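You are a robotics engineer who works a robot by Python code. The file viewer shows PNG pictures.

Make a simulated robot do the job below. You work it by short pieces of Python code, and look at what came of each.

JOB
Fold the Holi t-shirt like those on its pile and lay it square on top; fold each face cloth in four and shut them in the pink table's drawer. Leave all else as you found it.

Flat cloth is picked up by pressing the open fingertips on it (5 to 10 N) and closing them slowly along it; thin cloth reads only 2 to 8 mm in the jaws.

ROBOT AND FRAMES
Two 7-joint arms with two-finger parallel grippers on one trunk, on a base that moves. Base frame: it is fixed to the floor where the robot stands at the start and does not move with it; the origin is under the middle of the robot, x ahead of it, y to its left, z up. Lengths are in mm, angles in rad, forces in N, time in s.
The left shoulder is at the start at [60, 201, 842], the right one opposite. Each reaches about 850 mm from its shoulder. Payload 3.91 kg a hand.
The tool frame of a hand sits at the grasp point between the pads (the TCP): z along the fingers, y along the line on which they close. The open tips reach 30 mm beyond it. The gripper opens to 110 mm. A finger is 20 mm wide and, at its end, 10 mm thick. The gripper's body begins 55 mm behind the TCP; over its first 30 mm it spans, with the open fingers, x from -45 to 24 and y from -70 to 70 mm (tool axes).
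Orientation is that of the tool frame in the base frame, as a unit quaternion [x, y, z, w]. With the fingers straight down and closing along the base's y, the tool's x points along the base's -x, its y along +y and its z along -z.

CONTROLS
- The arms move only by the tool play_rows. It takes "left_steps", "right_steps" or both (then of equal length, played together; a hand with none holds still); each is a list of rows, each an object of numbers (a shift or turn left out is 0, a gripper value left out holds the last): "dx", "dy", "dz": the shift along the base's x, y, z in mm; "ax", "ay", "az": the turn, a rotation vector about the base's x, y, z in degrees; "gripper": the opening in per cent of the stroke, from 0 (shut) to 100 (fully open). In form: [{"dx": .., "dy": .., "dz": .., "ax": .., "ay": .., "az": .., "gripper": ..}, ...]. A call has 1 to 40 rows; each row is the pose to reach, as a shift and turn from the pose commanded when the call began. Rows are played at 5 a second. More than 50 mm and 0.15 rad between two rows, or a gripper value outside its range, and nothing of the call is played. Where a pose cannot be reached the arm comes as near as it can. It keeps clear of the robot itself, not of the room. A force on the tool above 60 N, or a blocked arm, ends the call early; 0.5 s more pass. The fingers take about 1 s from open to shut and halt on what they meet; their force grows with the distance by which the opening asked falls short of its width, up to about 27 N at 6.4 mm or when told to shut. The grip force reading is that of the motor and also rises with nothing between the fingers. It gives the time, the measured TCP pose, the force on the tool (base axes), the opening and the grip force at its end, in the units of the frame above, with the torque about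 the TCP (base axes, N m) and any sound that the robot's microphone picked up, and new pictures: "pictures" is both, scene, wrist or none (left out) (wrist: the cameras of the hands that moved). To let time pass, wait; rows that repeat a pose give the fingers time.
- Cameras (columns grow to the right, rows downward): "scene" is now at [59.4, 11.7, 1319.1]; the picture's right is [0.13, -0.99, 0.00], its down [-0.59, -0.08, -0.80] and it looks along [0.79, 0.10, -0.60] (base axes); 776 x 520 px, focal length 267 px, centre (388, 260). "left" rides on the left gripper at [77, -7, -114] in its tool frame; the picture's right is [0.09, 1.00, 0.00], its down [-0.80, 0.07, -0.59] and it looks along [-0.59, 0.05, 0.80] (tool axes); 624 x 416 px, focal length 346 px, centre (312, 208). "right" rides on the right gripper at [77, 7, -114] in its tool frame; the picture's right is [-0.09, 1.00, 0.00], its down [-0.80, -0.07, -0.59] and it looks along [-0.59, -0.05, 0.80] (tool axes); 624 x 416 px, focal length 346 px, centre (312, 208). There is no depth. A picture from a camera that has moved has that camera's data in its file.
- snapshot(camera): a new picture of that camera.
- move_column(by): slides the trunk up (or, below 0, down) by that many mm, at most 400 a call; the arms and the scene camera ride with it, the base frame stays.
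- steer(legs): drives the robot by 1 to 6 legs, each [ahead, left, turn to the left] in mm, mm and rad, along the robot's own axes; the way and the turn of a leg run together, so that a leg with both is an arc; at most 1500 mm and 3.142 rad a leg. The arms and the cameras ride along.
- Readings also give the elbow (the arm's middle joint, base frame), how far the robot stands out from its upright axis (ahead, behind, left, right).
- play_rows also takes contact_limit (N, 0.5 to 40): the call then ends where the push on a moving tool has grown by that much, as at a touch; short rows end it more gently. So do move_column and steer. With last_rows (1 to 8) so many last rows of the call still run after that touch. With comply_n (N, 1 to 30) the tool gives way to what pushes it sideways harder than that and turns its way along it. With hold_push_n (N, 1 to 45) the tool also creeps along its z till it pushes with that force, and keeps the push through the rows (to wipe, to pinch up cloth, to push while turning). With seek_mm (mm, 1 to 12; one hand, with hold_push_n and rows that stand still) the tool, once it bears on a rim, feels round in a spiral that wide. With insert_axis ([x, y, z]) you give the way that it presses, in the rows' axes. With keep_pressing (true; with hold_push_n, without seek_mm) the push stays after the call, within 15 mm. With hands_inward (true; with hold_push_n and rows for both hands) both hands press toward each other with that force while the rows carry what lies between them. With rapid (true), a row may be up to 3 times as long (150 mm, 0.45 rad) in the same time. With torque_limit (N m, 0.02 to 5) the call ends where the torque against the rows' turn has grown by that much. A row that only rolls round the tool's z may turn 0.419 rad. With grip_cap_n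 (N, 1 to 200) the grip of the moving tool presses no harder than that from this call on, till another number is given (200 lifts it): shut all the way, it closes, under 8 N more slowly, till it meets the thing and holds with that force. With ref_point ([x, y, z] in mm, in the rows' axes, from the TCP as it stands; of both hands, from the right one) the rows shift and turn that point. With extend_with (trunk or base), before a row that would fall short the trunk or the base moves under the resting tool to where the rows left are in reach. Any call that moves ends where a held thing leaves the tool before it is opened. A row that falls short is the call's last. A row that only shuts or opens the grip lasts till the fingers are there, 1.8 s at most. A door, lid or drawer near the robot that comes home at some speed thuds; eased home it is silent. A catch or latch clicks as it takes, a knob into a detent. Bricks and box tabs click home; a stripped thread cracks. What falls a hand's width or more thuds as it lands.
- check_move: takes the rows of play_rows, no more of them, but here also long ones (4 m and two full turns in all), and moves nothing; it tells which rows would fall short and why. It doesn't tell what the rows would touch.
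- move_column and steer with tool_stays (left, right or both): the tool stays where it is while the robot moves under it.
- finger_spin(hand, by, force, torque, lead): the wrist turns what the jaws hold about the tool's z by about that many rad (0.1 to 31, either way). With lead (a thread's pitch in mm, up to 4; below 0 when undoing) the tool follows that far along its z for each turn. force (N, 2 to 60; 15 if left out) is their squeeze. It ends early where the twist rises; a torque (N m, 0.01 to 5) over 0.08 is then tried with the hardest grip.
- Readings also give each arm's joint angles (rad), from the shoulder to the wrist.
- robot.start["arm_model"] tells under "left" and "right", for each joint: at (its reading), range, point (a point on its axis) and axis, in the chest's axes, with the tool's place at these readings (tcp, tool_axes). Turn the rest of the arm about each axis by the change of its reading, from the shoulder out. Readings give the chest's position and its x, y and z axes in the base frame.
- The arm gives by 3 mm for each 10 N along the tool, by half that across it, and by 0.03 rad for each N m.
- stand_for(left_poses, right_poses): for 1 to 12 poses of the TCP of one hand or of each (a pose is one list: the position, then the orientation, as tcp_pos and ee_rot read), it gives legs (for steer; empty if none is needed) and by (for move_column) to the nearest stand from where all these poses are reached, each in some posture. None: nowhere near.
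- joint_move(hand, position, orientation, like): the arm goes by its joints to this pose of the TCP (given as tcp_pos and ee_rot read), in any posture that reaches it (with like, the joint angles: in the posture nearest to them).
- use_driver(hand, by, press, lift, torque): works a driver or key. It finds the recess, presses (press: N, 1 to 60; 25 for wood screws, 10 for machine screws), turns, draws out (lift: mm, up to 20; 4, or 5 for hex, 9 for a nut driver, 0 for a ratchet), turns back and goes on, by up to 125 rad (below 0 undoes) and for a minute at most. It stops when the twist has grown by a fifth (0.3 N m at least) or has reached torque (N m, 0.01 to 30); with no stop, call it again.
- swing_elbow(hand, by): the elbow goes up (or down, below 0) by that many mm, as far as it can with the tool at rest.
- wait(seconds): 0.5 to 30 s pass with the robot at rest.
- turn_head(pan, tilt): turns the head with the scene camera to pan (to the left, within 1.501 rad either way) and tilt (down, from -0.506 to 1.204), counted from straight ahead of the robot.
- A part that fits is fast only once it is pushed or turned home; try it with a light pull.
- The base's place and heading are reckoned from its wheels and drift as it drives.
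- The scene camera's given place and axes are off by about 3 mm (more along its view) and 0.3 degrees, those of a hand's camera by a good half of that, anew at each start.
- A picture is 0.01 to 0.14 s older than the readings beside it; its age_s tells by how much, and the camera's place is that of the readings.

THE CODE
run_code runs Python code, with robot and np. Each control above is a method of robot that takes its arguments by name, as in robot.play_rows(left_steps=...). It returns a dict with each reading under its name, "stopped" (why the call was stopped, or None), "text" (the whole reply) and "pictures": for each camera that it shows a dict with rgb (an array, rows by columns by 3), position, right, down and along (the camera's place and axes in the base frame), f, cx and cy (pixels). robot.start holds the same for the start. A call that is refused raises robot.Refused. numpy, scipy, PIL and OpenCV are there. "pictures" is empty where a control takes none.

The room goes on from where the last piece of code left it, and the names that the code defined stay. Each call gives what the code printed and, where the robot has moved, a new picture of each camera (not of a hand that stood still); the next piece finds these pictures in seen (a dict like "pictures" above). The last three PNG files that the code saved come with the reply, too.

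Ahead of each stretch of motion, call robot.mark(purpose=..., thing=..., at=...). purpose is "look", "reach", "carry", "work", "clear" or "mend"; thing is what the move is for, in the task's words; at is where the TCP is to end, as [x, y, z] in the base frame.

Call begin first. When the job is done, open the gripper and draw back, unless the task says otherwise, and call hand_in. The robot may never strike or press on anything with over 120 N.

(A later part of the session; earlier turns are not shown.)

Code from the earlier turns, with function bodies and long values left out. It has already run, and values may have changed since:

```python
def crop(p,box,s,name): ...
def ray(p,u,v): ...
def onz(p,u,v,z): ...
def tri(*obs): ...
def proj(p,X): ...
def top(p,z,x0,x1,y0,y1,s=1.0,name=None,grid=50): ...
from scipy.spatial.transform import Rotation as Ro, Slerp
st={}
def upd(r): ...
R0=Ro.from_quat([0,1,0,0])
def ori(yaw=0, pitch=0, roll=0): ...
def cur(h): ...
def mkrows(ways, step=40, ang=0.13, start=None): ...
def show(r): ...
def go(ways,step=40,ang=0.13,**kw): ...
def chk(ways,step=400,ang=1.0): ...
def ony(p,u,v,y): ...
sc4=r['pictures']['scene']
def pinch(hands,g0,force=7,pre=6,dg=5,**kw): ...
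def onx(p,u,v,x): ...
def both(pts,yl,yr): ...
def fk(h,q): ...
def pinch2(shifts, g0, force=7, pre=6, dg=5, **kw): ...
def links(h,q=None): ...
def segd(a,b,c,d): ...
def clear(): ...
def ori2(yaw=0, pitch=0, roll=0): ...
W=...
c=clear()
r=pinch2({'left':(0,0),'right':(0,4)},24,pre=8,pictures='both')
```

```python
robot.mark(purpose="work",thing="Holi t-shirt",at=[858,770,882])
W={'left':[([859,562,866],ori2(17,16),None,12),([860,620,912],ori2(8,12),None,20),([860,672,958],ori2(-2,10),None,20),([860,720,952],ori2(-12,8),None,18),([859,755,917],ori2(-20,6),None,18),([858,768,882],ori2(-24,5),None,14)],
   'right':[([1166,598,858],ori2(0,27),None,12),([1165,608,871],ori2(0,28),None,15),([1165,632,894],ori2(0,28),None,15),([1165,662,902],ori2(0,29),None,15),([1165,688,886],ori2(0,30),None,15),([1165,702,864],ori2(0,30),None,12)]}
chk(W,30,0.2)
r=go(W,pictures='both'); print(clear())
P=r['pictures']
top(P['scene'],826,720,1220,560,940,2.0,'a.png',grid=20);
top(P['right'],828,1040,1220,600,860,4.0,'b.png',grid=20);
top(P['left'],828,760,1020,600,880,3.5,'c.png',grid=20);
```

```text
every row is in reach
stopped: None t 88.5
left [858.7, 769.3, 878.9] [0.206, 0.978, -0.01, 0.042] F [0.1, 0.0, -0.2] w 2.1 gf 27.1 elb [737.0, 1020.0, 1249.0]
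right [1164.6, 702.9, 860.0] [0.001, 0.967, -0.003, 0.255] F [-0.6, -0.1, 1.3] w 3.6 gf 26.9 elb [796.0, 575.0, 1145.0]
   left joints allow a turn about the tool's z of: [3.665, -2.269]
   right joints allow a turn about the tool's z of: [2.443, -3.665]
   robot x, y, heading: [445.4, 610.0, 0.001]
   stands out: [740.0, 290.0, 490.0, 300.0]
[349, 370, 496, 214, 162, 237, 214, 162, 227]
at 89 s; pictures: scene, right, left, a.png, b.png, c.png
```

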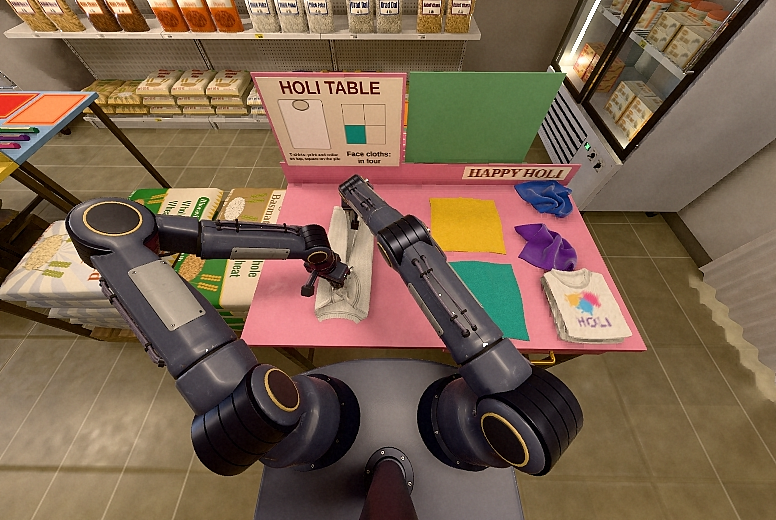

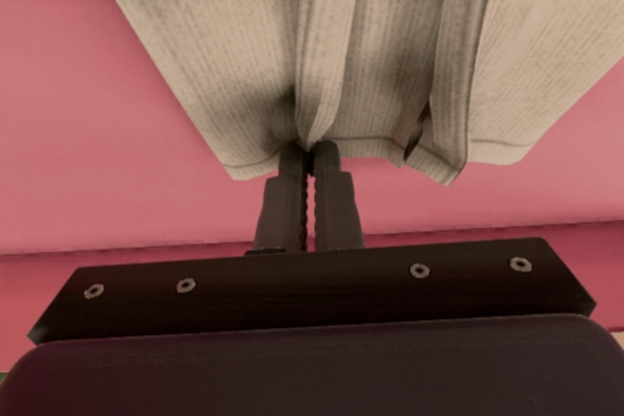

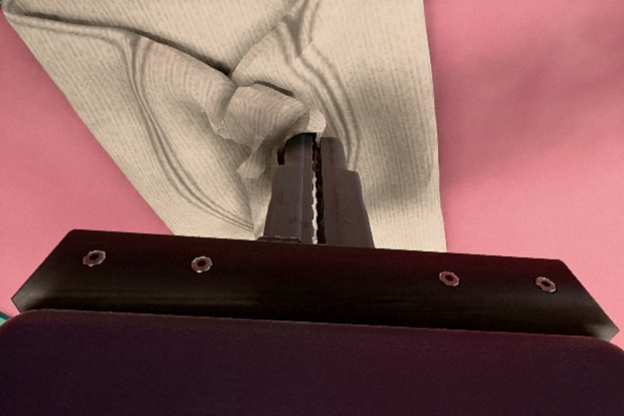

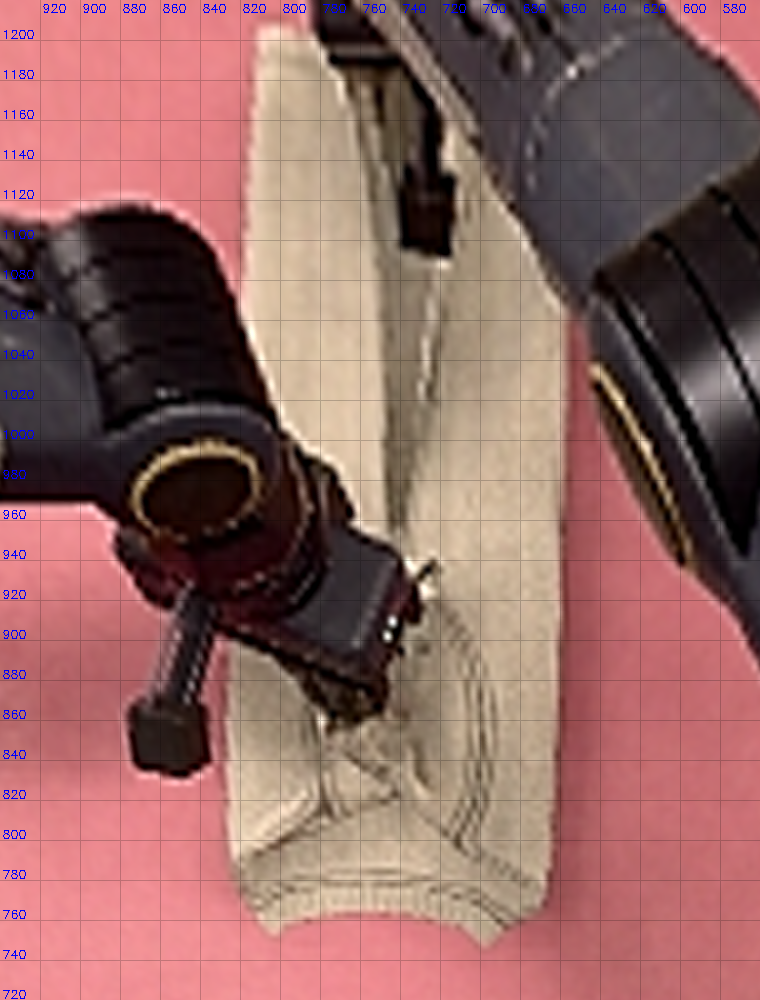

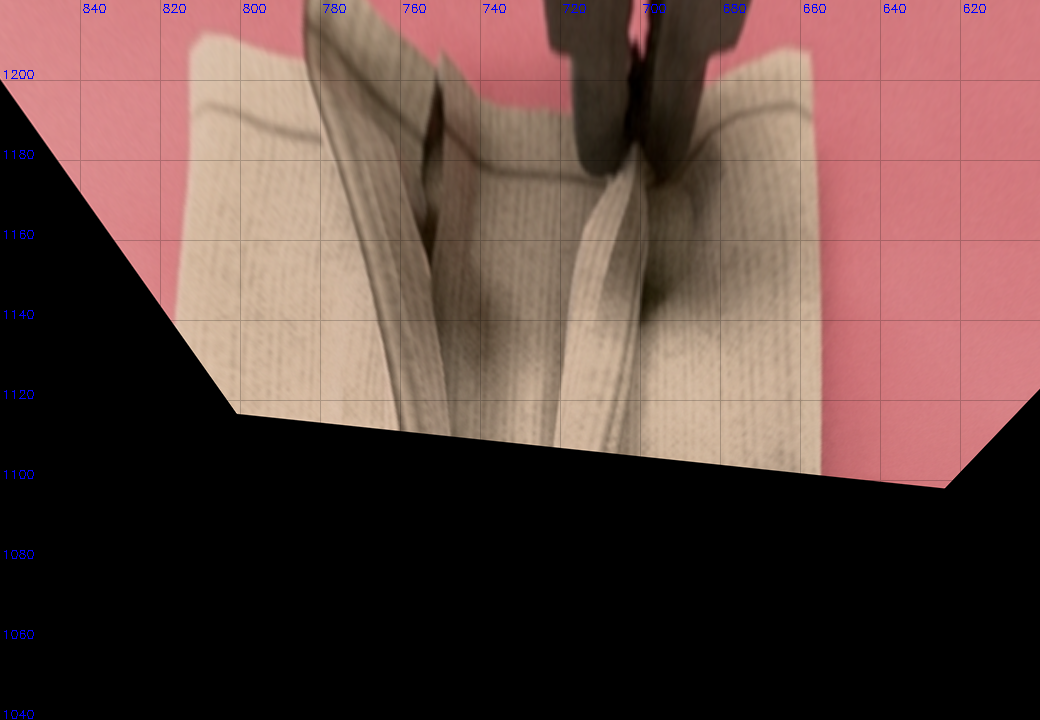

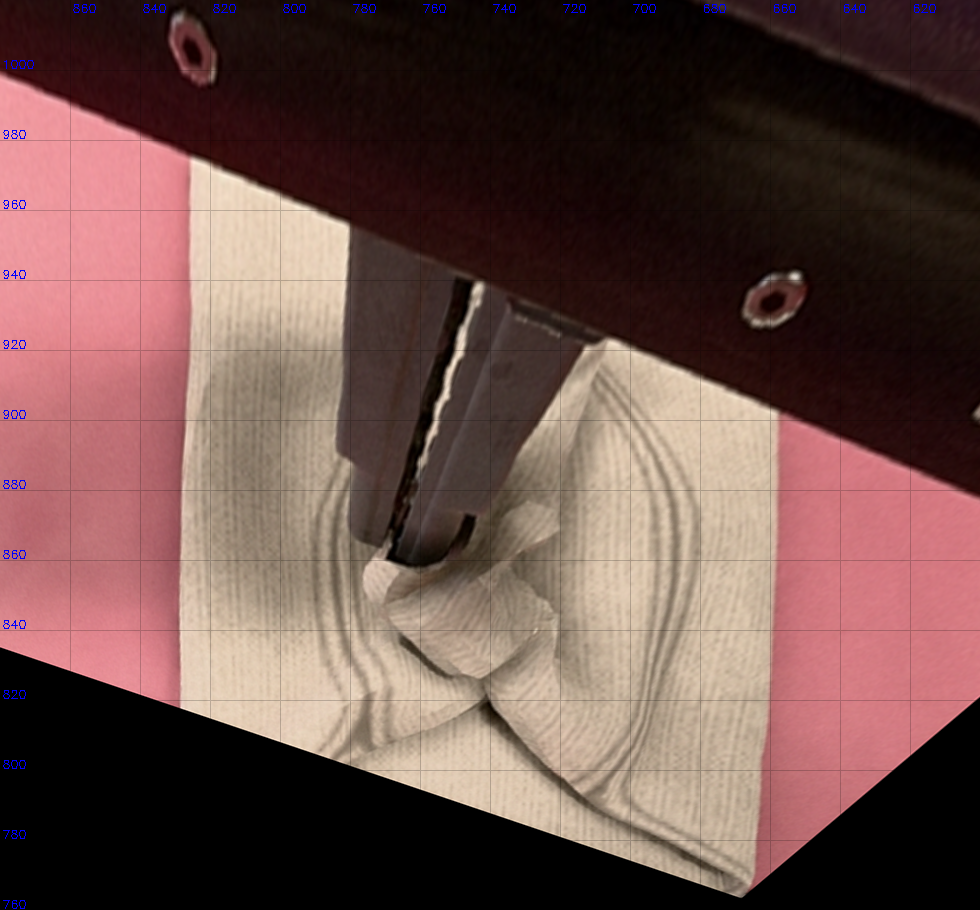

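```python
robot.mark(purpose="clear",thing="Holi t-shirt",at=[800,850,950])
W={'left':[([858,772,877],ori2(-24,5),16,5),([858,773,876],ori2(-24,5),18,5),([858,774,875],ori2(-24,5),18,5),([858,775,874],ori2(-24,5),18,5),([866,797,874],ori2(-24,5),18,8),([868,812,895],ori2(-28,4),18,15),([800,880,960],ori2(-60,0),36,35)],
   'right':[([1164,703,863],ori2(0,30),16,5),([1164,703,864],ori2(0,30),16,5),([1164,703,864.5],ori2(0,30),16,5),([1164,703,865],ori2(0,30),16,5),([1164,713,868],ori2(0,30),16,8),([1155,712,900],ori2(0,28),16,15),([1060,600,960],ori2(20,18),36,35)]}
chk(W,30,0.2)
r=go(W,pictures='both'); print(clear())
P=r['pictures']
top(P['scene'],828,720,1220,560,940,2.0,'a.png',grid=20);
crop(P['scene'],(300,195,390,330),8,'b.png')
```

```text
every row is in reach
stopped: None t 92.0
left [799.4, 879.5, 959.1] [0.501, 0.865, -0.001, 0.0] F [-0.1, 0.2, -0.1] w 39.1 gf 0.1 elb [602.0, 1066.0, 1319.0]
right [1059.0, 599.8, 960.4] [-0.171, 0.973, 0.029, 0.155] F [-0.4, 0.2, 0.5] w 39.8 gf 0.1 elb [761.0, 472.0, 1331.0]
   left joints allow a turn about the tool's z of: [2.793, -5.236]
   right joints allow a turn about the tool's z of: [3.665, -3.491]
   robot x, y, heading: [445.4, 610.0, 0.001]
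   stands out: [640.0, 290.0, 540.0, 290.0]
[395, 472, 547, 441, 359, 363, 441, 359, 363]
at 92 s; pictures: scene, right, left, a.png, b.png
```

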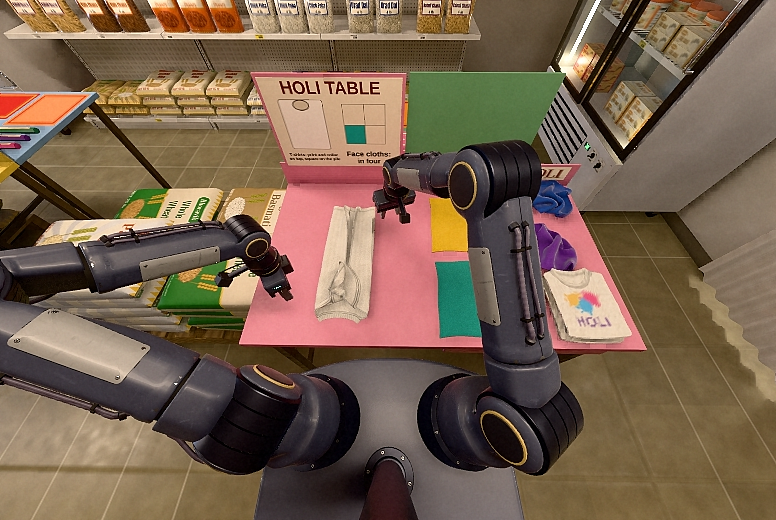

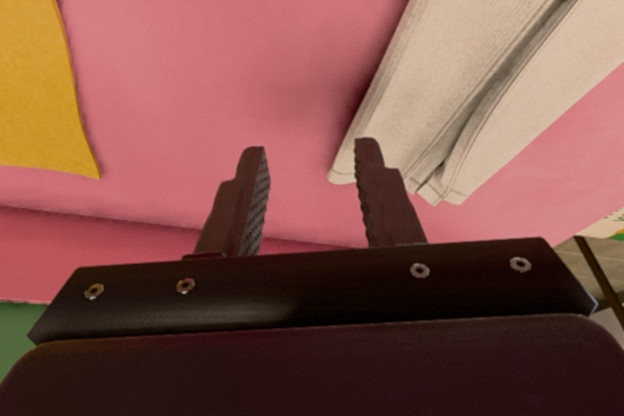

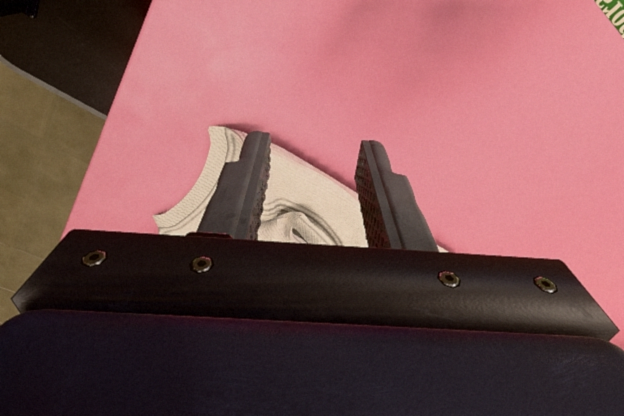

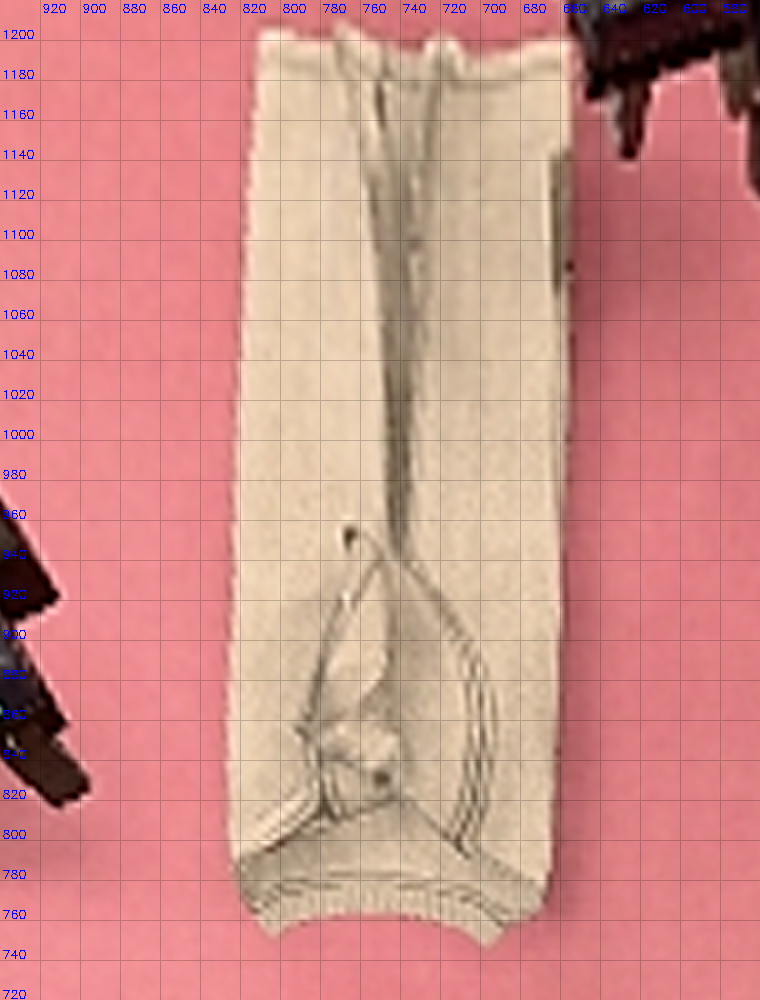

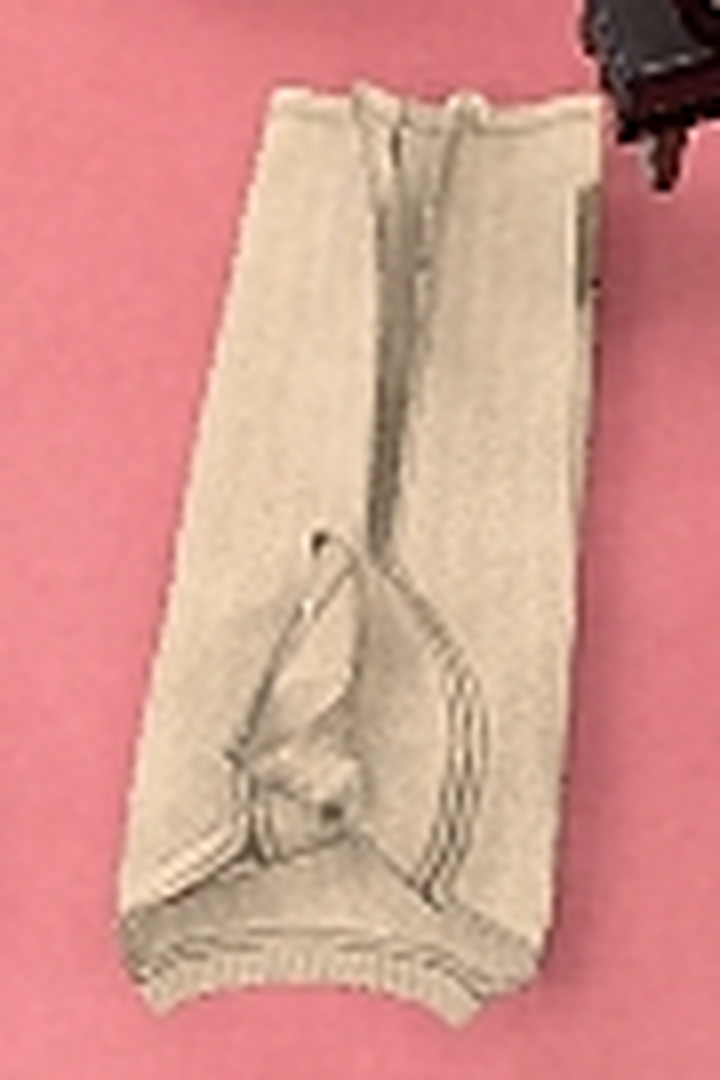

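```python
sc10=P['scene']
def Ry(a): return Ro.from_euler('y',-a,degrees=True)
def Rz(a): return Ro.from_euler('z',a,degrees=True)
PSI=25
def og(h,p):
    s=1 if h=='left' else -1
    return Ry(p-90)*Rz(-s*PSI)*ori(-s*90,90)
def emu(ways,rx,ry):
    d=np.array([st['robot x, y, heading'][0]-rx,st['robot x, y, heading'][1]-ry,0])
    return {h:[(np.array(w[0],float)+d,)+tuple(w[1:]) for w in ways[h]] for h in ways}
def sym(pts,yc,f):
    return {h:[([p[0],yc+s*p[1],p[2]],f(h,p[3]))+tuple(p[4:]) for p in pts] for h,s in(('left',1),('right',-1))}
ov=lambda h,p: ori(-90 if h=='left' else 90,p)
for rx in (140,180,220):
    A=sym([(828,68,900,10),(828,68,857,10),(699,68,857,10),(690,80,900,20)],745,ov)
    B=sym([(600,110,880,70),(590,100,815,90),(648,75,822,90),(660,75,900,70),(720,75,1100,25),(740,75,1300,0)],745,og)
    W={h:A[h]+B[h] for h in A}
    print(rx,robot.check_move(**mkrows(emu(W,rx,745),150,0.6))['text'][:600])
for rx in (340,380):
    W=sym([(rx+520,75,1300,0),(900,75,1270,0),(780,75,1180,10),(660,75,1080,25),(760,75,1050,-10),(870,75,905,-40)],45,og)
    print(rx,robot.check_move(**mkrows(emu(W,rx,45),150,0.6))['text'][:600])
print(onz(sc4,596,267.5,861),onz(sc4,629,267,861))
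print(onz(sc10,300,345.3,822),onz(sc10,400,346.8,822))
```

```text
140 left hand would fall short: row 15 (row 15: joint 6 at its end (1 is at the shoulder); short by 3.0 mm and 0.0 rad; no clear posture reaches the last pose from here; it does with the base 100.0 mm ahead and 0.0 to the left; it does with the tool turned by [0.0, -0.471, 0.227] rad about the base axes; with extend_with the robot looks for a place from which the rows are in reach)
right hand would fall short: row 15 (row 15: joint 6 at its end (1 is at the shoulder); short by 7.0 mm and 0.017 rad; no clear posture reaches the last pose from here; it does with the base 100.0 mm ahead and 0.0 to th
180 every row is in reach
220 left hand would fall short: row 8, 9, 10 (row 8: the arm would meet the other arm; short by 11.0 mm and 0.122 rad; another posture of the arm reaches the last pose; with extend_with the robot looks for a place from which the rows are in reach)
right hand would fall short: row 8, 9, 10 (row 8: the arm would meet the robot's body; short by 11.0 mm and 0.105 rad; another posture of the arm reaches the last pose; with extend_with the robot looks for a place from which the rows are in reach)
340 every row is in reach
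380 every row is in reach
[910.7 102.6 861. ] [912.2  -0.4 861. ]
[687.  851.6 822. ] [682.1 575.5 822. ]
at 92 s; pictures: scene
```

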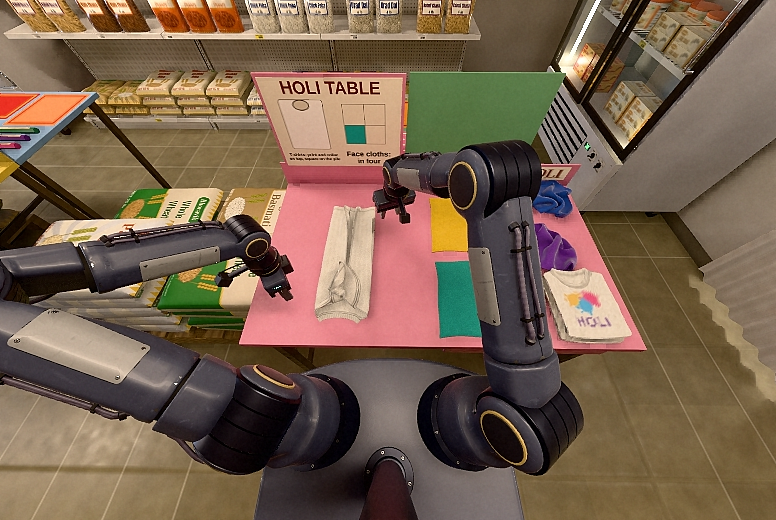

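```python
robot.mark(purpose="reach",thing="Holi t-shirt",at=[828,813,885])
r=upd(robot.steer(legs=[[-265,135,0.0]])); show(r)
W={'left':[([720,890,945],ori(-80,0),0),([826,815,895],ori(-90,0),0)],
   'right':[([815,660,950],ori(55,8),0),([826,677,895],ori(90,0),0)]}
chk(W,50,0.3)
r=go(W,40,0.14,pictures='both'); print(clear())
P=r['pictures']
top(P['left'],830,660,960,640,880,3.5,'a.png',grid=20);
top(P['right'],830,660,960,640,880,3.5,'b.png',grid=20);
```

```text
stopped: None t 94.3
left [536.1, 1015.8, 959.7] [0.501, 0.866, -0.001, 0.0] F [-0.3, 0.1, -0.1] w 39.1 gf 0.0 elb [339.0, 1203.0, 1320.0]
right [794.9, 735.5, 960.3] [-0.17, 0.973, 0.028, 0.155] F [0.0, -0.4, 0.2] w 39.8 gf 0.0 elb [497.0, 608.0, 1331.0]
   robot x, y, heading: [179.7, 746.6, -0.006]
   stands out: [640.0, 290.0, 540.0, 290.0]
every row is in reach
stopped: None t 97.8
left [825.9, 814.3, 894.7] [0.708, 0.706, 0.0, -0.001] F [-0.4, 0.3, 0.0] w 0.0 gf 20.4 elb [574.0, 995.0, 1153.0]
right [826.0, 677.5, 895.3] [0.708, -0.706, 0.0, 0.002] F [-0.1, -0.1, 0.2] w 0.0 gf 21.1 elb [559.0, 570.0, 1228.0]
   left joints allow a turn about the tool's z of: [1.92, -4.014]
   right joints allow a turn about the tool's z of: [4.538, -1.92]
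   robot x, y, heading: [179.6, 746.6, -0.006]
   stands out: [700.0, 290.0, 330.0, 290.0]
[401, 388, 407, 370, 137, 137, 381, 137, 137]
at 98 s; pictures: scene, right, left, a.png, b.png
```

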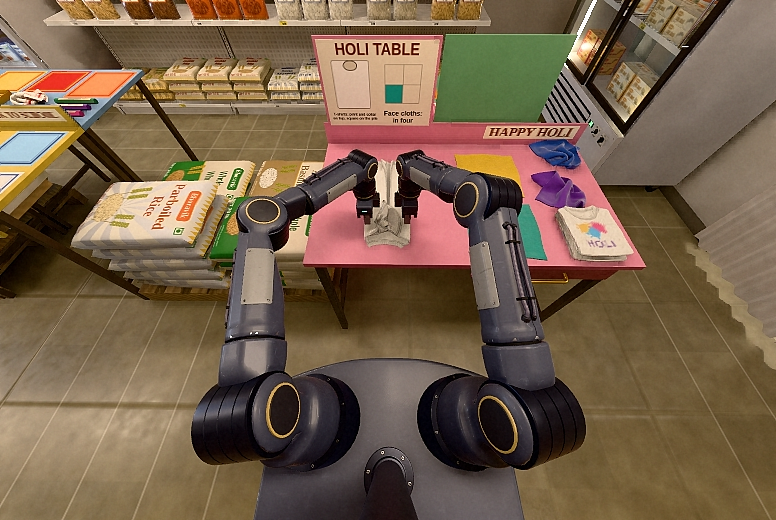

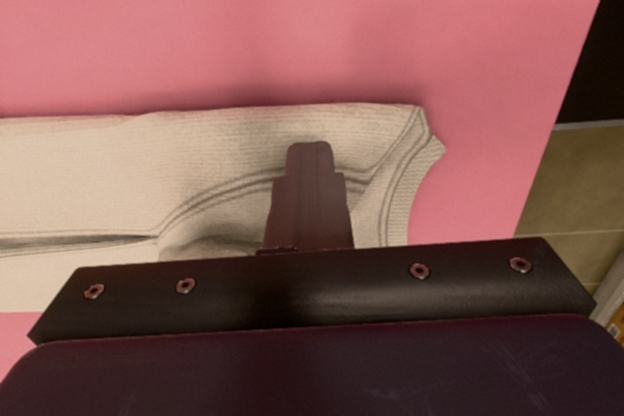

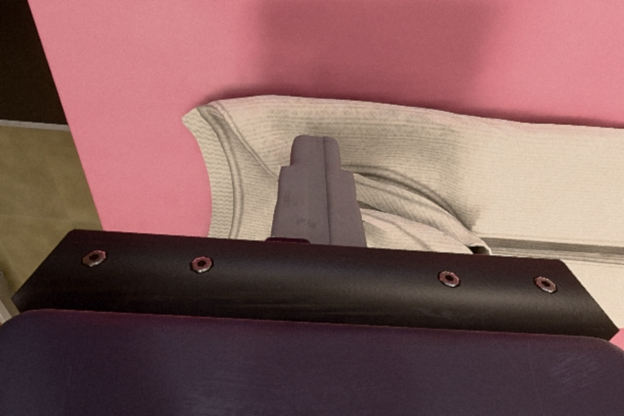

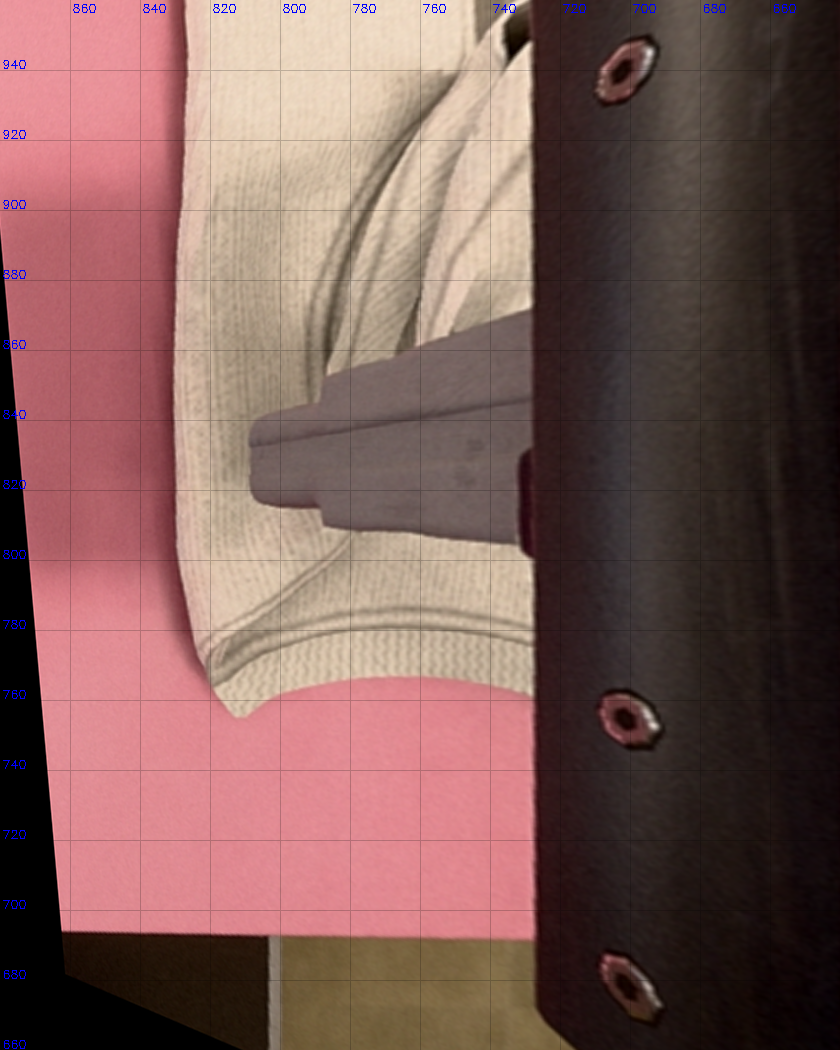

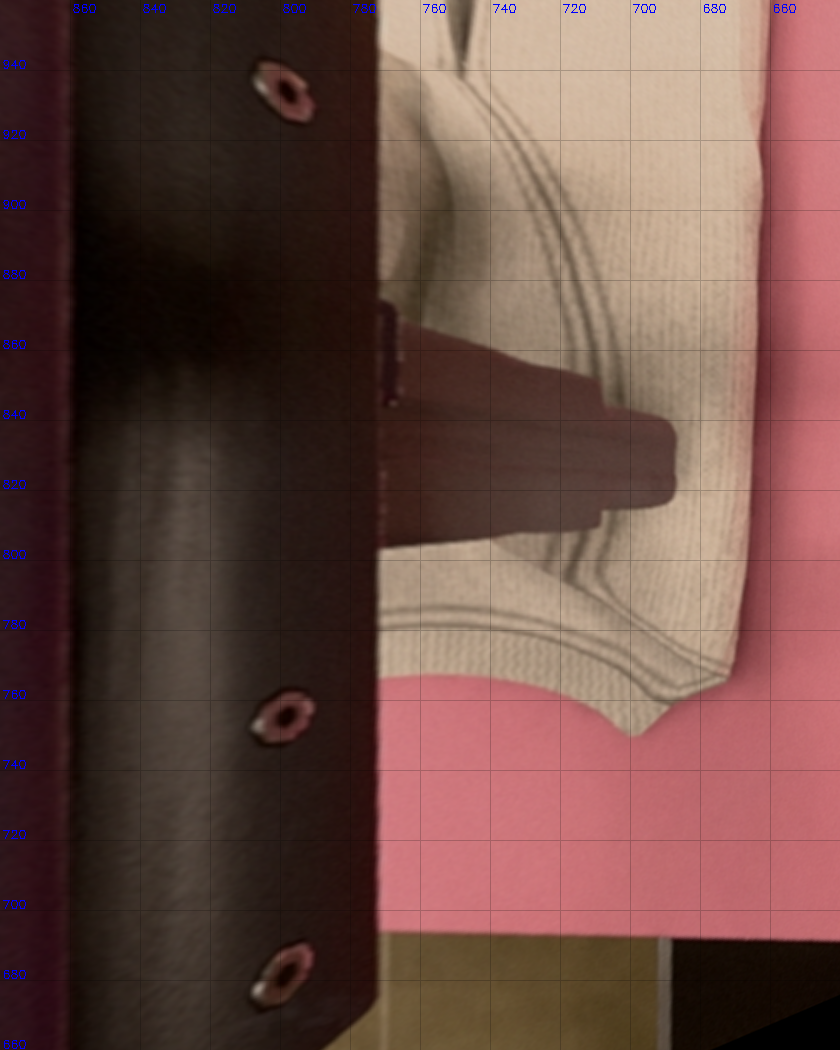

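```python
robot.mark(purpose="work",thing="Holi t-shirt",at=[704,814,855])
W={'left':[([826,814.5,858],ori(-90,0),0)],'right':[([826,678,858],ori(90,0),0)]}
r=go(W,15)
rows=[dict(dx=0.0) for _ in range(4)]+[dict(dx=float(-122*k/11)) for k in range(1,12)]
r=upd(robot.play_rows(left_steps=rows,right_steps=rows,hold_push_n=4,pictures='both')); show(r)
P=r['pictures']
crop(P['scene'],(330,150,450,300),7,'a.png')
```

```text
stopped: None t 99.4
left [825.8, 814.2, 858.3] [0.708, 0.706, 0.0, -0.001] F [-0.3, 0.0, 0.2] w 0.0 gf 20.6 elb [576.0, 991.0, 1135.0]
right [826.2, 678.0, 857.9] [0.708, -0.706, -0.001, -0.002] F [-0.2, 0.2, 0.7] w 0.0 gf 21.3 elb [565.0, 572.0, 1207.0]
   left joints allow a turn about the tool's z of: [1.92, -4.014]
   right joints allow a turn about the tool's z of: [4.538, -1.92]
   robot x, y, heading: [179.6, 746.6, -0.006]
   stands out: [700.0, 290.0, 330.0, 290.0]
stopped: None t 103.1
left [704.3, 814.4, 854.2] [0.708, 0.706, 0.001, 0.001] F [0.6, -0.1, 4.7] w 0.0 gf 20.4 elb [553.0, 1060.0, 1184.0]
right [703.5, 677.9, 854.6] [0.708, -0.706, -0.001, -0.003] F [1.0, 0.5, 3.0] w 0.0 gf 20.9 elb [529.0, 559.0, 1294.0]
   left joints allow a turn about the tool's z of: [2.443, -4.887]
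   right joints allow a turn about the tool's z of: [4.887, -2.443]
   robot x, y, heading: [179.6, 746.6, -0.006]
   stands out: [580.0, 290.0, 400.0, 290.0]
at 103 s; pictures: scene, right, left, a.png
```

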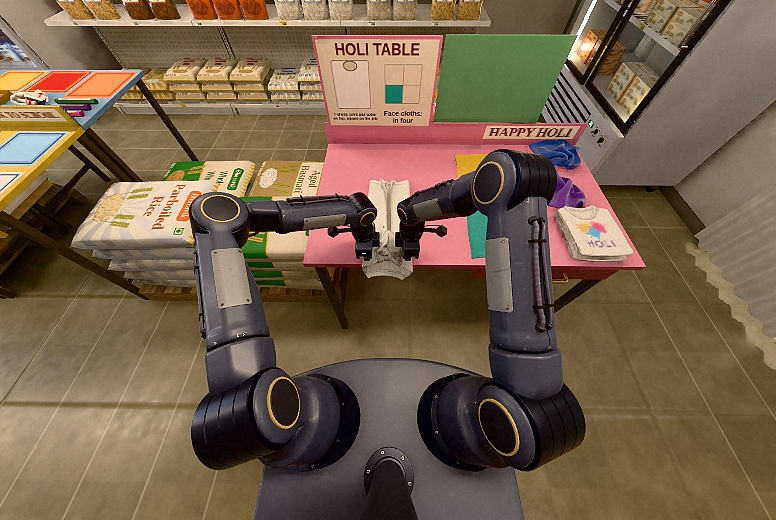

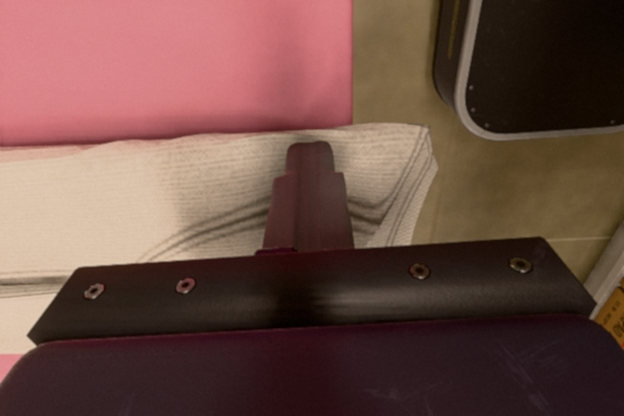

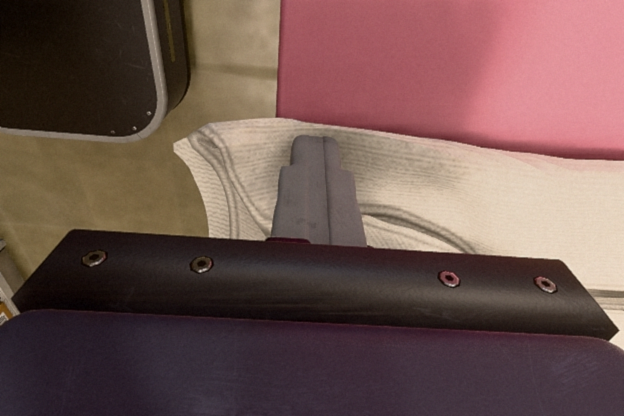

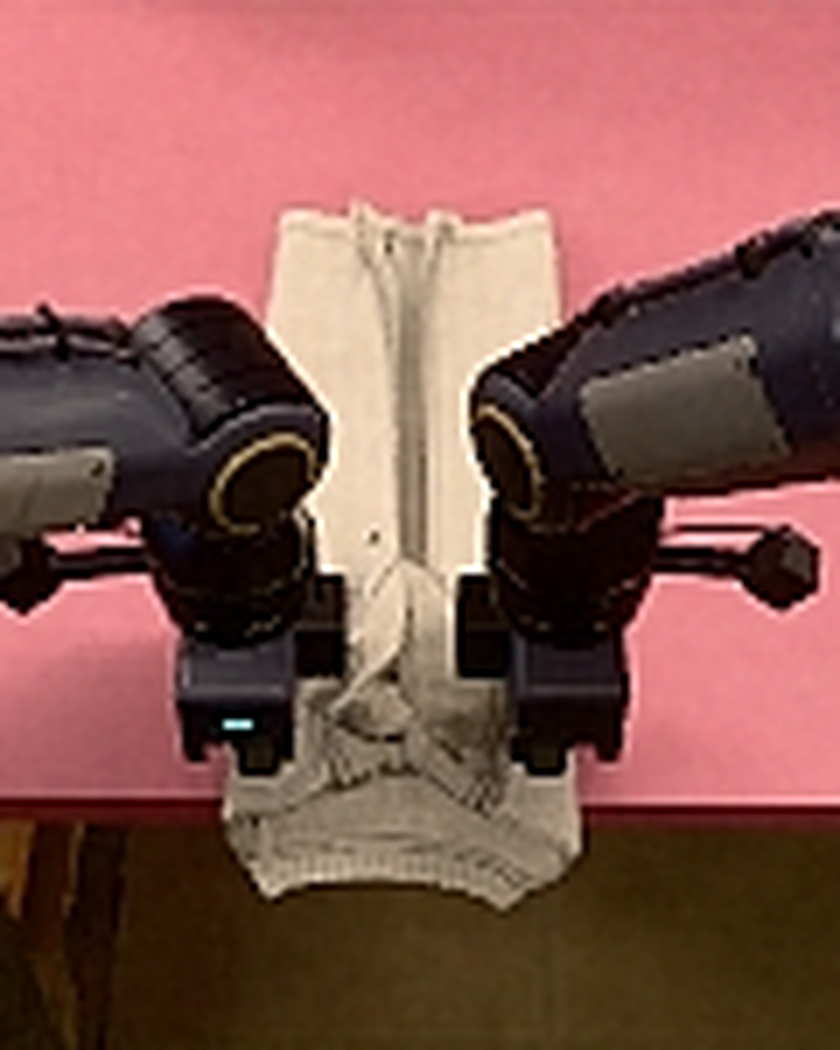

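```python
L11,R11,sc11=P['left'],P['right'],P['scene']
print('edge',onz(L11,278,60,822),onz(L11,277,110,822),onz(R11,352,60,822),onz(R11,352,115,822))
print('tipL',tri((L11,174,148),(sc11,368.3,278.3)),'tipR',tri((R11,436,166),(sc11,402.2,280)))
robot.mark(purpose="reach",thing="Holi t-shirt",at=[590,850,824])
yc=747
A={h:[([702,yc+s*70,895],ov(h,5),20,20)] for h,s in(('left',1),('right',-1))}
B=sym([(630,100,900,45,50),(592,104,850,80,55),(588,103,824,90,55,15)],yc,og)
W={h:A[h]+B[h] for h in A}
chk(W,40,0.3)
r=go(W,35,0.14,pictures='both'); print(clear())
```

```text
edge [687.  855.1 822. ] [687.1 834.5 822. ] [683.8 637.7 822. ] [684.2 660.7 822. ]
tipL (array([637. , 807.2, 814.1]), [np.float64(0.6690731636767834), np.float64(0.6690731636768129)]) tipR (array([637. , 698.6, 805. ]), [np.float64(1.8740288800221), np.float64(1.8740288800224691)])
left hand would fall short: row 8, 9, 10, 11 (row 8: joint 2, 5 at its end (1 is at the shoulder); short by 18.0 mm and 0.175 rad; another posture of the arm reaches the last pose; with extend_with the robot looks for a place from which the rows are in reach)
stopped: None t 106.3
left [615.1, 851.1, 879.8] [0.676, 0.527, 0.202, 0.475] F [0.2, 0.1, -0.6] w 60.1 gf 0.0 elb [275.0, 1170.0, 870.9]
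right [607.3, 644.1, 869.0] [0.662, -0.498, 0.247, -0.503] F [-1.1, -0.8, -0.1] w 60.6 gf 0.0 elb [550.0, 621.0, 1229.0]
   left hand out of reach, approached as far as the arm can: row 12 (row 12: joint 2, 5 at its end (1 is at the shoulder); short by 14.0 mm and 0.122 rad)
   left joints allow a turn about the tool's z of: [2.094, -3.84]
   right joints allow a turn about the tool's z of: [5.934, -2.618]
   robot x, y, heading: [179.6, 746.5, -0.006]
   stands out: [480.0, 290.0, 500.0, 290.0]
[392, 439, 470, 406, 366, 346, 402, 338, 208]
at 106 s; pictures: scene, right, left
```

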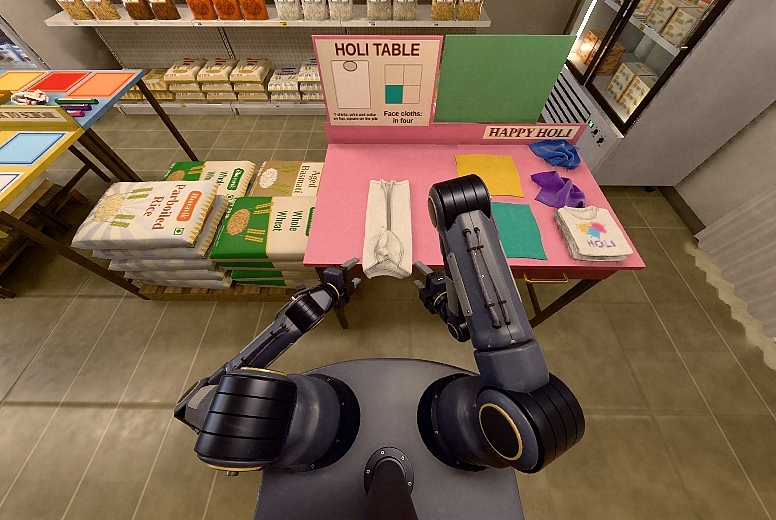

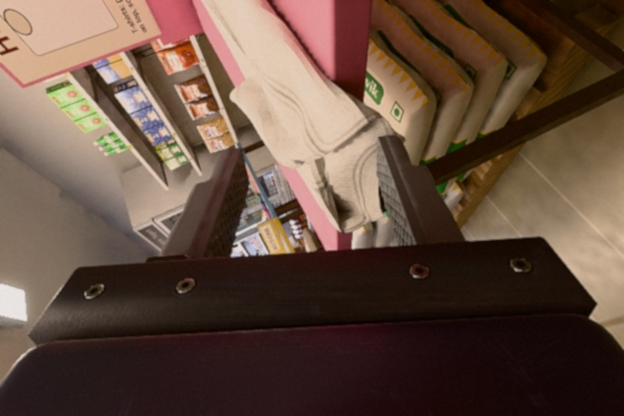

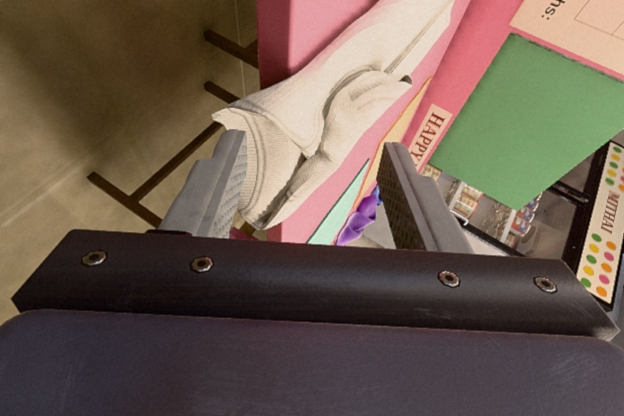

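```python
print(st['left_joint angles'],st['right_joint angles'])
robot.mark(purpose="mend",thing="Holi t-shirt",at=[615,851,880])
r=upd(robot.swing_elbow(hand='left',by=340)); show(r); print(st['left_joint angles'])
def ok(W,step=40,ang=0.3):
    t=robot.check_move(**mkrows(W,step,ang))['text']; print(t); return t.startswith('every row')
W=sym([(592,104,850,80,55),(588,103,824,90,55,15),(648,75,822,90),(660,75,900,70),(720,75,1100,25),(740,75,1300,0)],yc,og)
ok(W,60)
```

```text
[1.459, 2.061, 1.157, 2.325, -2.864, 0.92, -0.827] [-0.342, 1.351, -0.496, 2.307, -0.304, -1.621, -1.367]
stopped: None t 106.8
left [615.0, 851.0, 879.7] [0.676, 0.527, 0.201, 0.474] F [0.3, 0.1, -0.6] w 60.1 gf 0.1 elb [275.0, 1171.0, 871.0]
right [607.4, 644.5, 869.2] [0.662, -0.498, 0.247, -0.502] F [-1.1, -0.8, -0.2] w 60.6 gf 0.0 elb [550.0, 621.0, 1230.0]
   left hand out of reach, approached as far as the arm can: row 1
   robot x, y, heading: [179.6, 746.5, -0.006]
   stands out: [480.0, 290.0, 500.0, 290.0]
[1.457, 2.059, 1.157, 2.325, -2.864, 0.92, -0.826]
left hand would fall short: row 1, 2, 3, 4, 5, 6, 7, 8, 9 (row 1: joint 2, 5 at its end (1 is at the shoulder); short by 18.0 mm and 0.175 rad; another posture of the arm reaches the last pose; with extend_with the robot looks for a place from which the rows are in reach)
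at 107 s; pictures: scene
```

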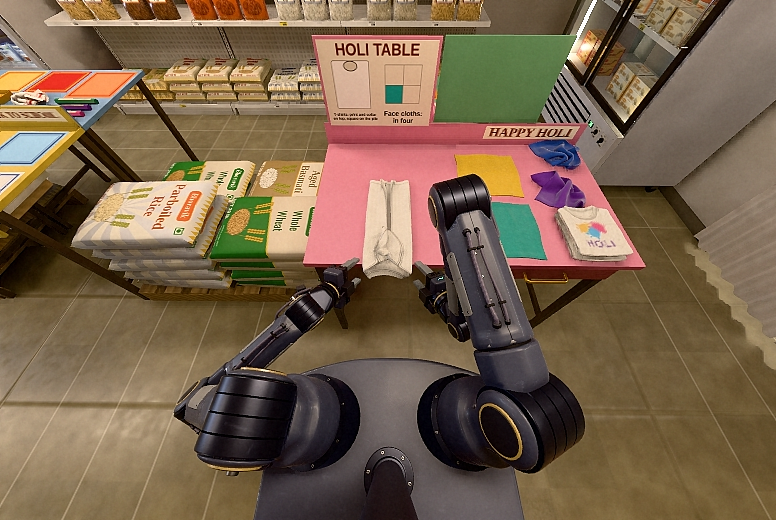

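```python
from scipy.optimize import least_squares
def fkw(h,q):
    P_,T=fk(h,q); A=np.array(st['chest axes'],float).T
    return (A@P_.T).T+np.array(st['chest position']),A@T
def ik(h,p,R_,like,w=3.0):
    rg=np.array(robot.start['arm_model'][h]['range'])
    def f(q):
        P_,T=fkw(h,q); e=(Ro.from_matrix(T)*R_.inv()).as_rotvec()
        return np.r_[P_[7]-np.array(p),200*e,w*(q-like)]
    return least_squares(f,np.clip(like,rg[:,0]+.01,rg[:,1]-.01),bounds=(rg[:,0],rg[:,1])).x
q0=np.array(st['left_joint angles']); like=np.array(st['right_joint angles'])
np.set_printoptions(precision=2,suppress=True)
for tgt,pp in (((590,855,870),75),((560,900,950),75)):
    q1=ik('left',tgt,og('left',pp),like); print(q1)
    for t in np.linspace(0,1,11):
        P_,T=fkw('left',q0+(q1-q0)*t); print(round(t,1),(P_[7]+30*T[:,2]).round(),P_[5].round(),P_[3].round())
```

```text
[-0.28  1.49 -0.49  2.3  -0.28 -1.91 -1.46]
0.0 [637. 838. 867.] [455. 939. 977.] [ 276. 1171.  871.]
0.1 [548. 703. 879.] [441. 894. 965.] [ 329. 1175.  888.]
0.2 [440. 633. 900.] [418. 862. 951.] [ 382. 1169.  909.]
0.3 [355. 612. 921.] [391. 844. 935.] [ 432. 1153.  934.]
0.4 [311. 612. 927.] [367. 840. 919.] [ 477. 1128.  963.]
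0.5 [303. 618. 907.] [349. 848. 904.] [ 516. 1096.  995.]
0.6 [324. 633. 861.] [341. 865. 893.] [ 547. 1056. 1029.]
0.7 [371. 668. 806.] [344. 887. 887.] [ 568. 1012. 1066.]
0.8 [445. 725. 771.] [359. 910. 889.] [ 578.  964. 1104.]
0.9 [535. 791. 786.] [382. 929. 899.] [ 577.  916. 1142.]
1.0 [616. 842. 863.] [411. 942. 918.] [ 565.  869. 1180.]
[-0.26  1.27 -0.71  2.55 -0.54 -1.99 -1.46]
0.0 [637. 838. 867.] [455. 939. 977.] [ 276. 1171.  871.]
0.1 [538. 703. 882.] [434. 895. 967.] [ 329. 1180.  894.]
0.2 [419. 640. 903.] [404. 869. 956.] [ 383. 1178.  921.]
0.3 [326. 631. 927.] [374. 860. 944.] [ 434. 1166.  952.]
0.4 [278. 643. 940.] [349. 867. 933.] [ 480. 1144.  988.]
0.5 [271. 658. 931.] [333. 884. 926.] [ 519. 1114. 1027.]
0.6 [297. 677. 897.] [328. 909. 925.] [ 549. 1076. 1069.]
0.7 [351. 713. 855.] [334. 934. 932.] [ 567. 1034. 1113.]
0.8 [427. 769. 833.] [346. 957. 947.] [ 574.  989. 1158.]
0.9 [515. 833. 859.] [363. 975. 969.] [ 569.  945. 1202.]
1.0 [586. 887. 943.] [381. 987. 998.] [ 553.  903. 1245.]
at 107 s; pictures: none, as the robot has not moved
```

```python
robot.mark(purpose="mend",thing="Holi t-shirt",at=[620,860,930])
W={'left':[([620,860,930],og('left',25),55)]}
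if ok(W):
    r=go(W,35,0.14); print(st['left_joint angles'])
    r=upd(robot.swing_elbow(hand='left',by=float(1330-st['left_elbow'][2]))); show(r); print(st['left_joint angles'])
W=sym([(592,104,850,80,55),(588,103,824,90,55,15),(648,75,822,90),(660,75,900,70),(720,75,1100,25),(740,75,1300,0)],yc,og)
ok(W,60,0.14) if len(mkrows(W,60,0.14)['left_steps'])<=40 else ok(W,60)
```

```text
every row is in reach
stopped: None t 108.8
left [620.1, 859.2, 929.1] [0.709, 0.639, 0.0, 0.299] F [0.1, 0.0, -0.3] w 60.1 gf 0.0 elb [413.0, 1219.0, 1020.0]
right [607.3, 645.2, 868.8] [0.662, -0.498, 0.247, -0.502] F [-1.1, -0.7, 0.0] w 60.6 gf 0.0 elb [550.0, 622.0, 1229.0]
   left joints allow a turn about the tool's z of: [4.014, -3.665]
   robot x, y, heading: [179.6, 746.6, -0.006]
   stands out: [490.0, 290.0, 550.0, 290.0]
[1.042, 1.58, 1.489, 2.185, -1.951, 1.246, -0.534]
stopped: None t 110.8
left [620.5, 859.2, 929.4] [0.709, 0.639, 0.0, 0.299] F [0.0, 0.0, -0.2] w 60.1 gf 0.0 elb [436.0, 1135.0, 1324.0]
right [607.3, 644.8, 868.6] [0.662, -0.499, 0.246, -0.503] F [-1.0, -1.0, -0.1] w 60.6 gf 0.1 elb [550.0, 622.0, 1229.0]
   robot x, y, heading: [179.6, 746.6, -0.006]
   stands out: [490.0, 290.0, 470.0, 290.0]
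[0.51, 0.717, 0.574, 2.185, -1.913, 0.213, 0.01]
left hand would fall short: row 5, 6, 7, 8, 9, 10, 11, 12, 13, 14 (row 5: joint 2, 5 at its end (1 is at the shoulder); short by 10.0 mm and 0.105 rad; another posture of the arm reaches the last pose; with extend_with the robot looks for a place from which the rows are in reach)
at 111 s; pictures: scene, left
```

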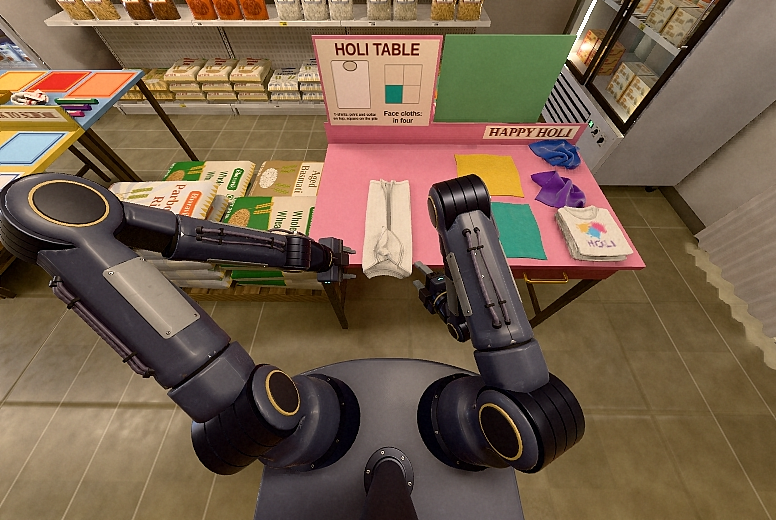

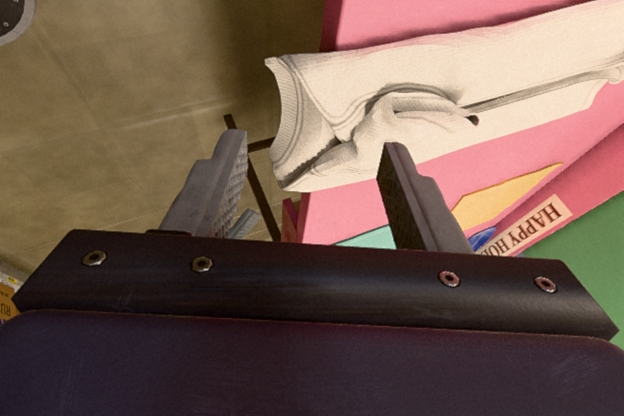

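```python
q0=np.array(st['left_joint angles'])
for tgt,pp in (((607,851,875),70),((620,860,930),45),((610,855,900),60)):
    q1=ik('left',tgt,og('left',pp),like); print(q1)
    for t in np.linspace(0,1,6):
        P_,T=fkw('left',q0+(q1-q0)*t); print(round(t,1),(P_[7]+30*T[:,2]).round(),P_[5].round(),P_[3].round())
```

```text
[-0.32  1.38 -0.5   2.31 -0.3  -1.73 -1.4 ]
0.0 [631. 847. 906.] [ 540.  946. 1099.] [ 436. 1135. 1324.]
0.2 [559. 764. 883.] [ 524.  927. 1048.] [ 481. 1103. 1302.]
0.4 [536. 720. 877.] [ 500.  914. 1004.] [ 519. 1057. 1281.]
0.6 [556. 722. 859.] [472. 912. 969.] [ 545. 1000. 1260.]
0.8 [594. 770. 842.] [448. 921. 947.] [ 558.  936. 1239.]
1.0 [633. 838. 866.] [432. 938. 939.] [ 556.  870. 1217.]
[-0.45  0.84 -0.61  2.34 -0.65 -0.87 -1.03]
0.0 [631. 847. 906.] [ 540.  946. 1099.] [ 436. 1135. 1324.]
0.2 [580. 813. 881.] [ 528.  936. 1074.] [ 459. 1098. 1332.]
0.4 [556. 795. 871.] [ 515.  932. 1057.] [ 474. 1056. 1341.]
0.6 [562. 794. 869.] [ 504.  934. 1049.] [ 481. 1011. 1351.]
0.8 [593. 812. 879.] [ 495.  940. 1051.] [ 479.  965. 1361.]
1.0 [639. 847. 911.] [ 488.  947. 1061.] [ 468.  919. 1371.]
[-0.39  1.16 -0.57  2.37 -0.4  -1.42 -1.28]
0.0 [631. 847. 906.] [ 540.  946. 1099.] [ 436. 1135. 1324.]
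0.2 [561. 781. 880.] [ 523.  930. 1058.] [ 473. 1100. 1315.]
0.4 [532. 745. 873.] [ 501.  921. 1025.] [ 503. 1055. 1307.]
0.6 [545. 744. 863.] [ 479.  922. 1002.] [ 523. 1001. 1301.]
0.8 [584. 781. 858.] [461. 929. 991.] [ 532.  942. 1295.]
1.0 [634. 842. 886.] [449. 942. 993.] [ 528.  880. 1288.]
at 111 s; pictures: none, as the robot has not moved
```

```python
q1=ik('left',(610,855,900),og('left',60),like)
robot.mark(purpose="mend",thing="Holi t-shirt",at=[610,855,900])
r=upd(robot.joint_move(hand='left',position=[610.,855.,900.],orientation=[float(v) for v in og('left',60).as_quat()],like=[float(v) for v in q1])); show(r); print(st['left_joint angles'])
W=sym([(600,100,850,80,55),(603,97,822,88,55,15),(648,75,822,88),(660,75,900,70),(720,75,1100,25),(740,75,1300,0)],yc,og)
if ok(W,60):
    robot.mark(purpose="reach",thing="Holi t-shirt",at=[603,844,822])
    W={h:W[h][:2] for h in W}
    r=go(W,25,0.14,pictures='both'); print(clear(),st['left_joint angles'],st['right_joint angles'])
```

```text
stopped: None t 113.6
left [610.3, 854.5, 899.5] [0.677, 0.519, 0.211, 0.477] F [0.2, 0.0, -0.7] w 60.1 gf 0.1 elb [527.0, 883.0, 1290.0]
right [607.4, 644.6, 868.5] [0.662, -0.499, 0.246, -0.503] F [-1.2, -0.7, -0.3] w 60.6 gf 0.1 elb [550.0, 622.0, 1229.0]
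   robot x, y, heading: [179.6, 746.6, -0.006]
   stands out: [480.0, 290.0, 290.0, 290.0]
[-0.386, 1.157, -0.562, 2.377, -0.41, -1.419, -1.29]
every row is in reach
stopped: None t 115.6
left [603.1, 844.6, 822.8] [0.6, 0.394, 0.371, 0.589] F [0.1, 0.2, -0.7] w 60.1 gf 0.1 elb [578.0, 949.0, 1095.0]
right [603.0, 650.1, 822.4] [0.602, -0.39, 0.372, -0.589] F [-1.7, -1.1, -0.2] w 60.6 gf 0.0 elb [576.0, 552.0, 1096.0]
   left joints allow a turn about the tool's z of: [1.047, -5.76]
   right joints allow a turn about the tool's z of: [5.76, -1.047]
   robot x, y, heading: [179.6, 746.6, -0.006]
   stands out: [470.0, 290.0, 290.0, 290.0]
[396, 396, 404, 396, 366, 327, 401, 326, 195] [0.037, 1.642, -0.286, 2.042, -0.485, -2.011, -1.857] [-0.002, 1.651, -0.295, 2.035, -0.457, -2.012, -1.841]
at 116 s; pictures: scene, right, left
```

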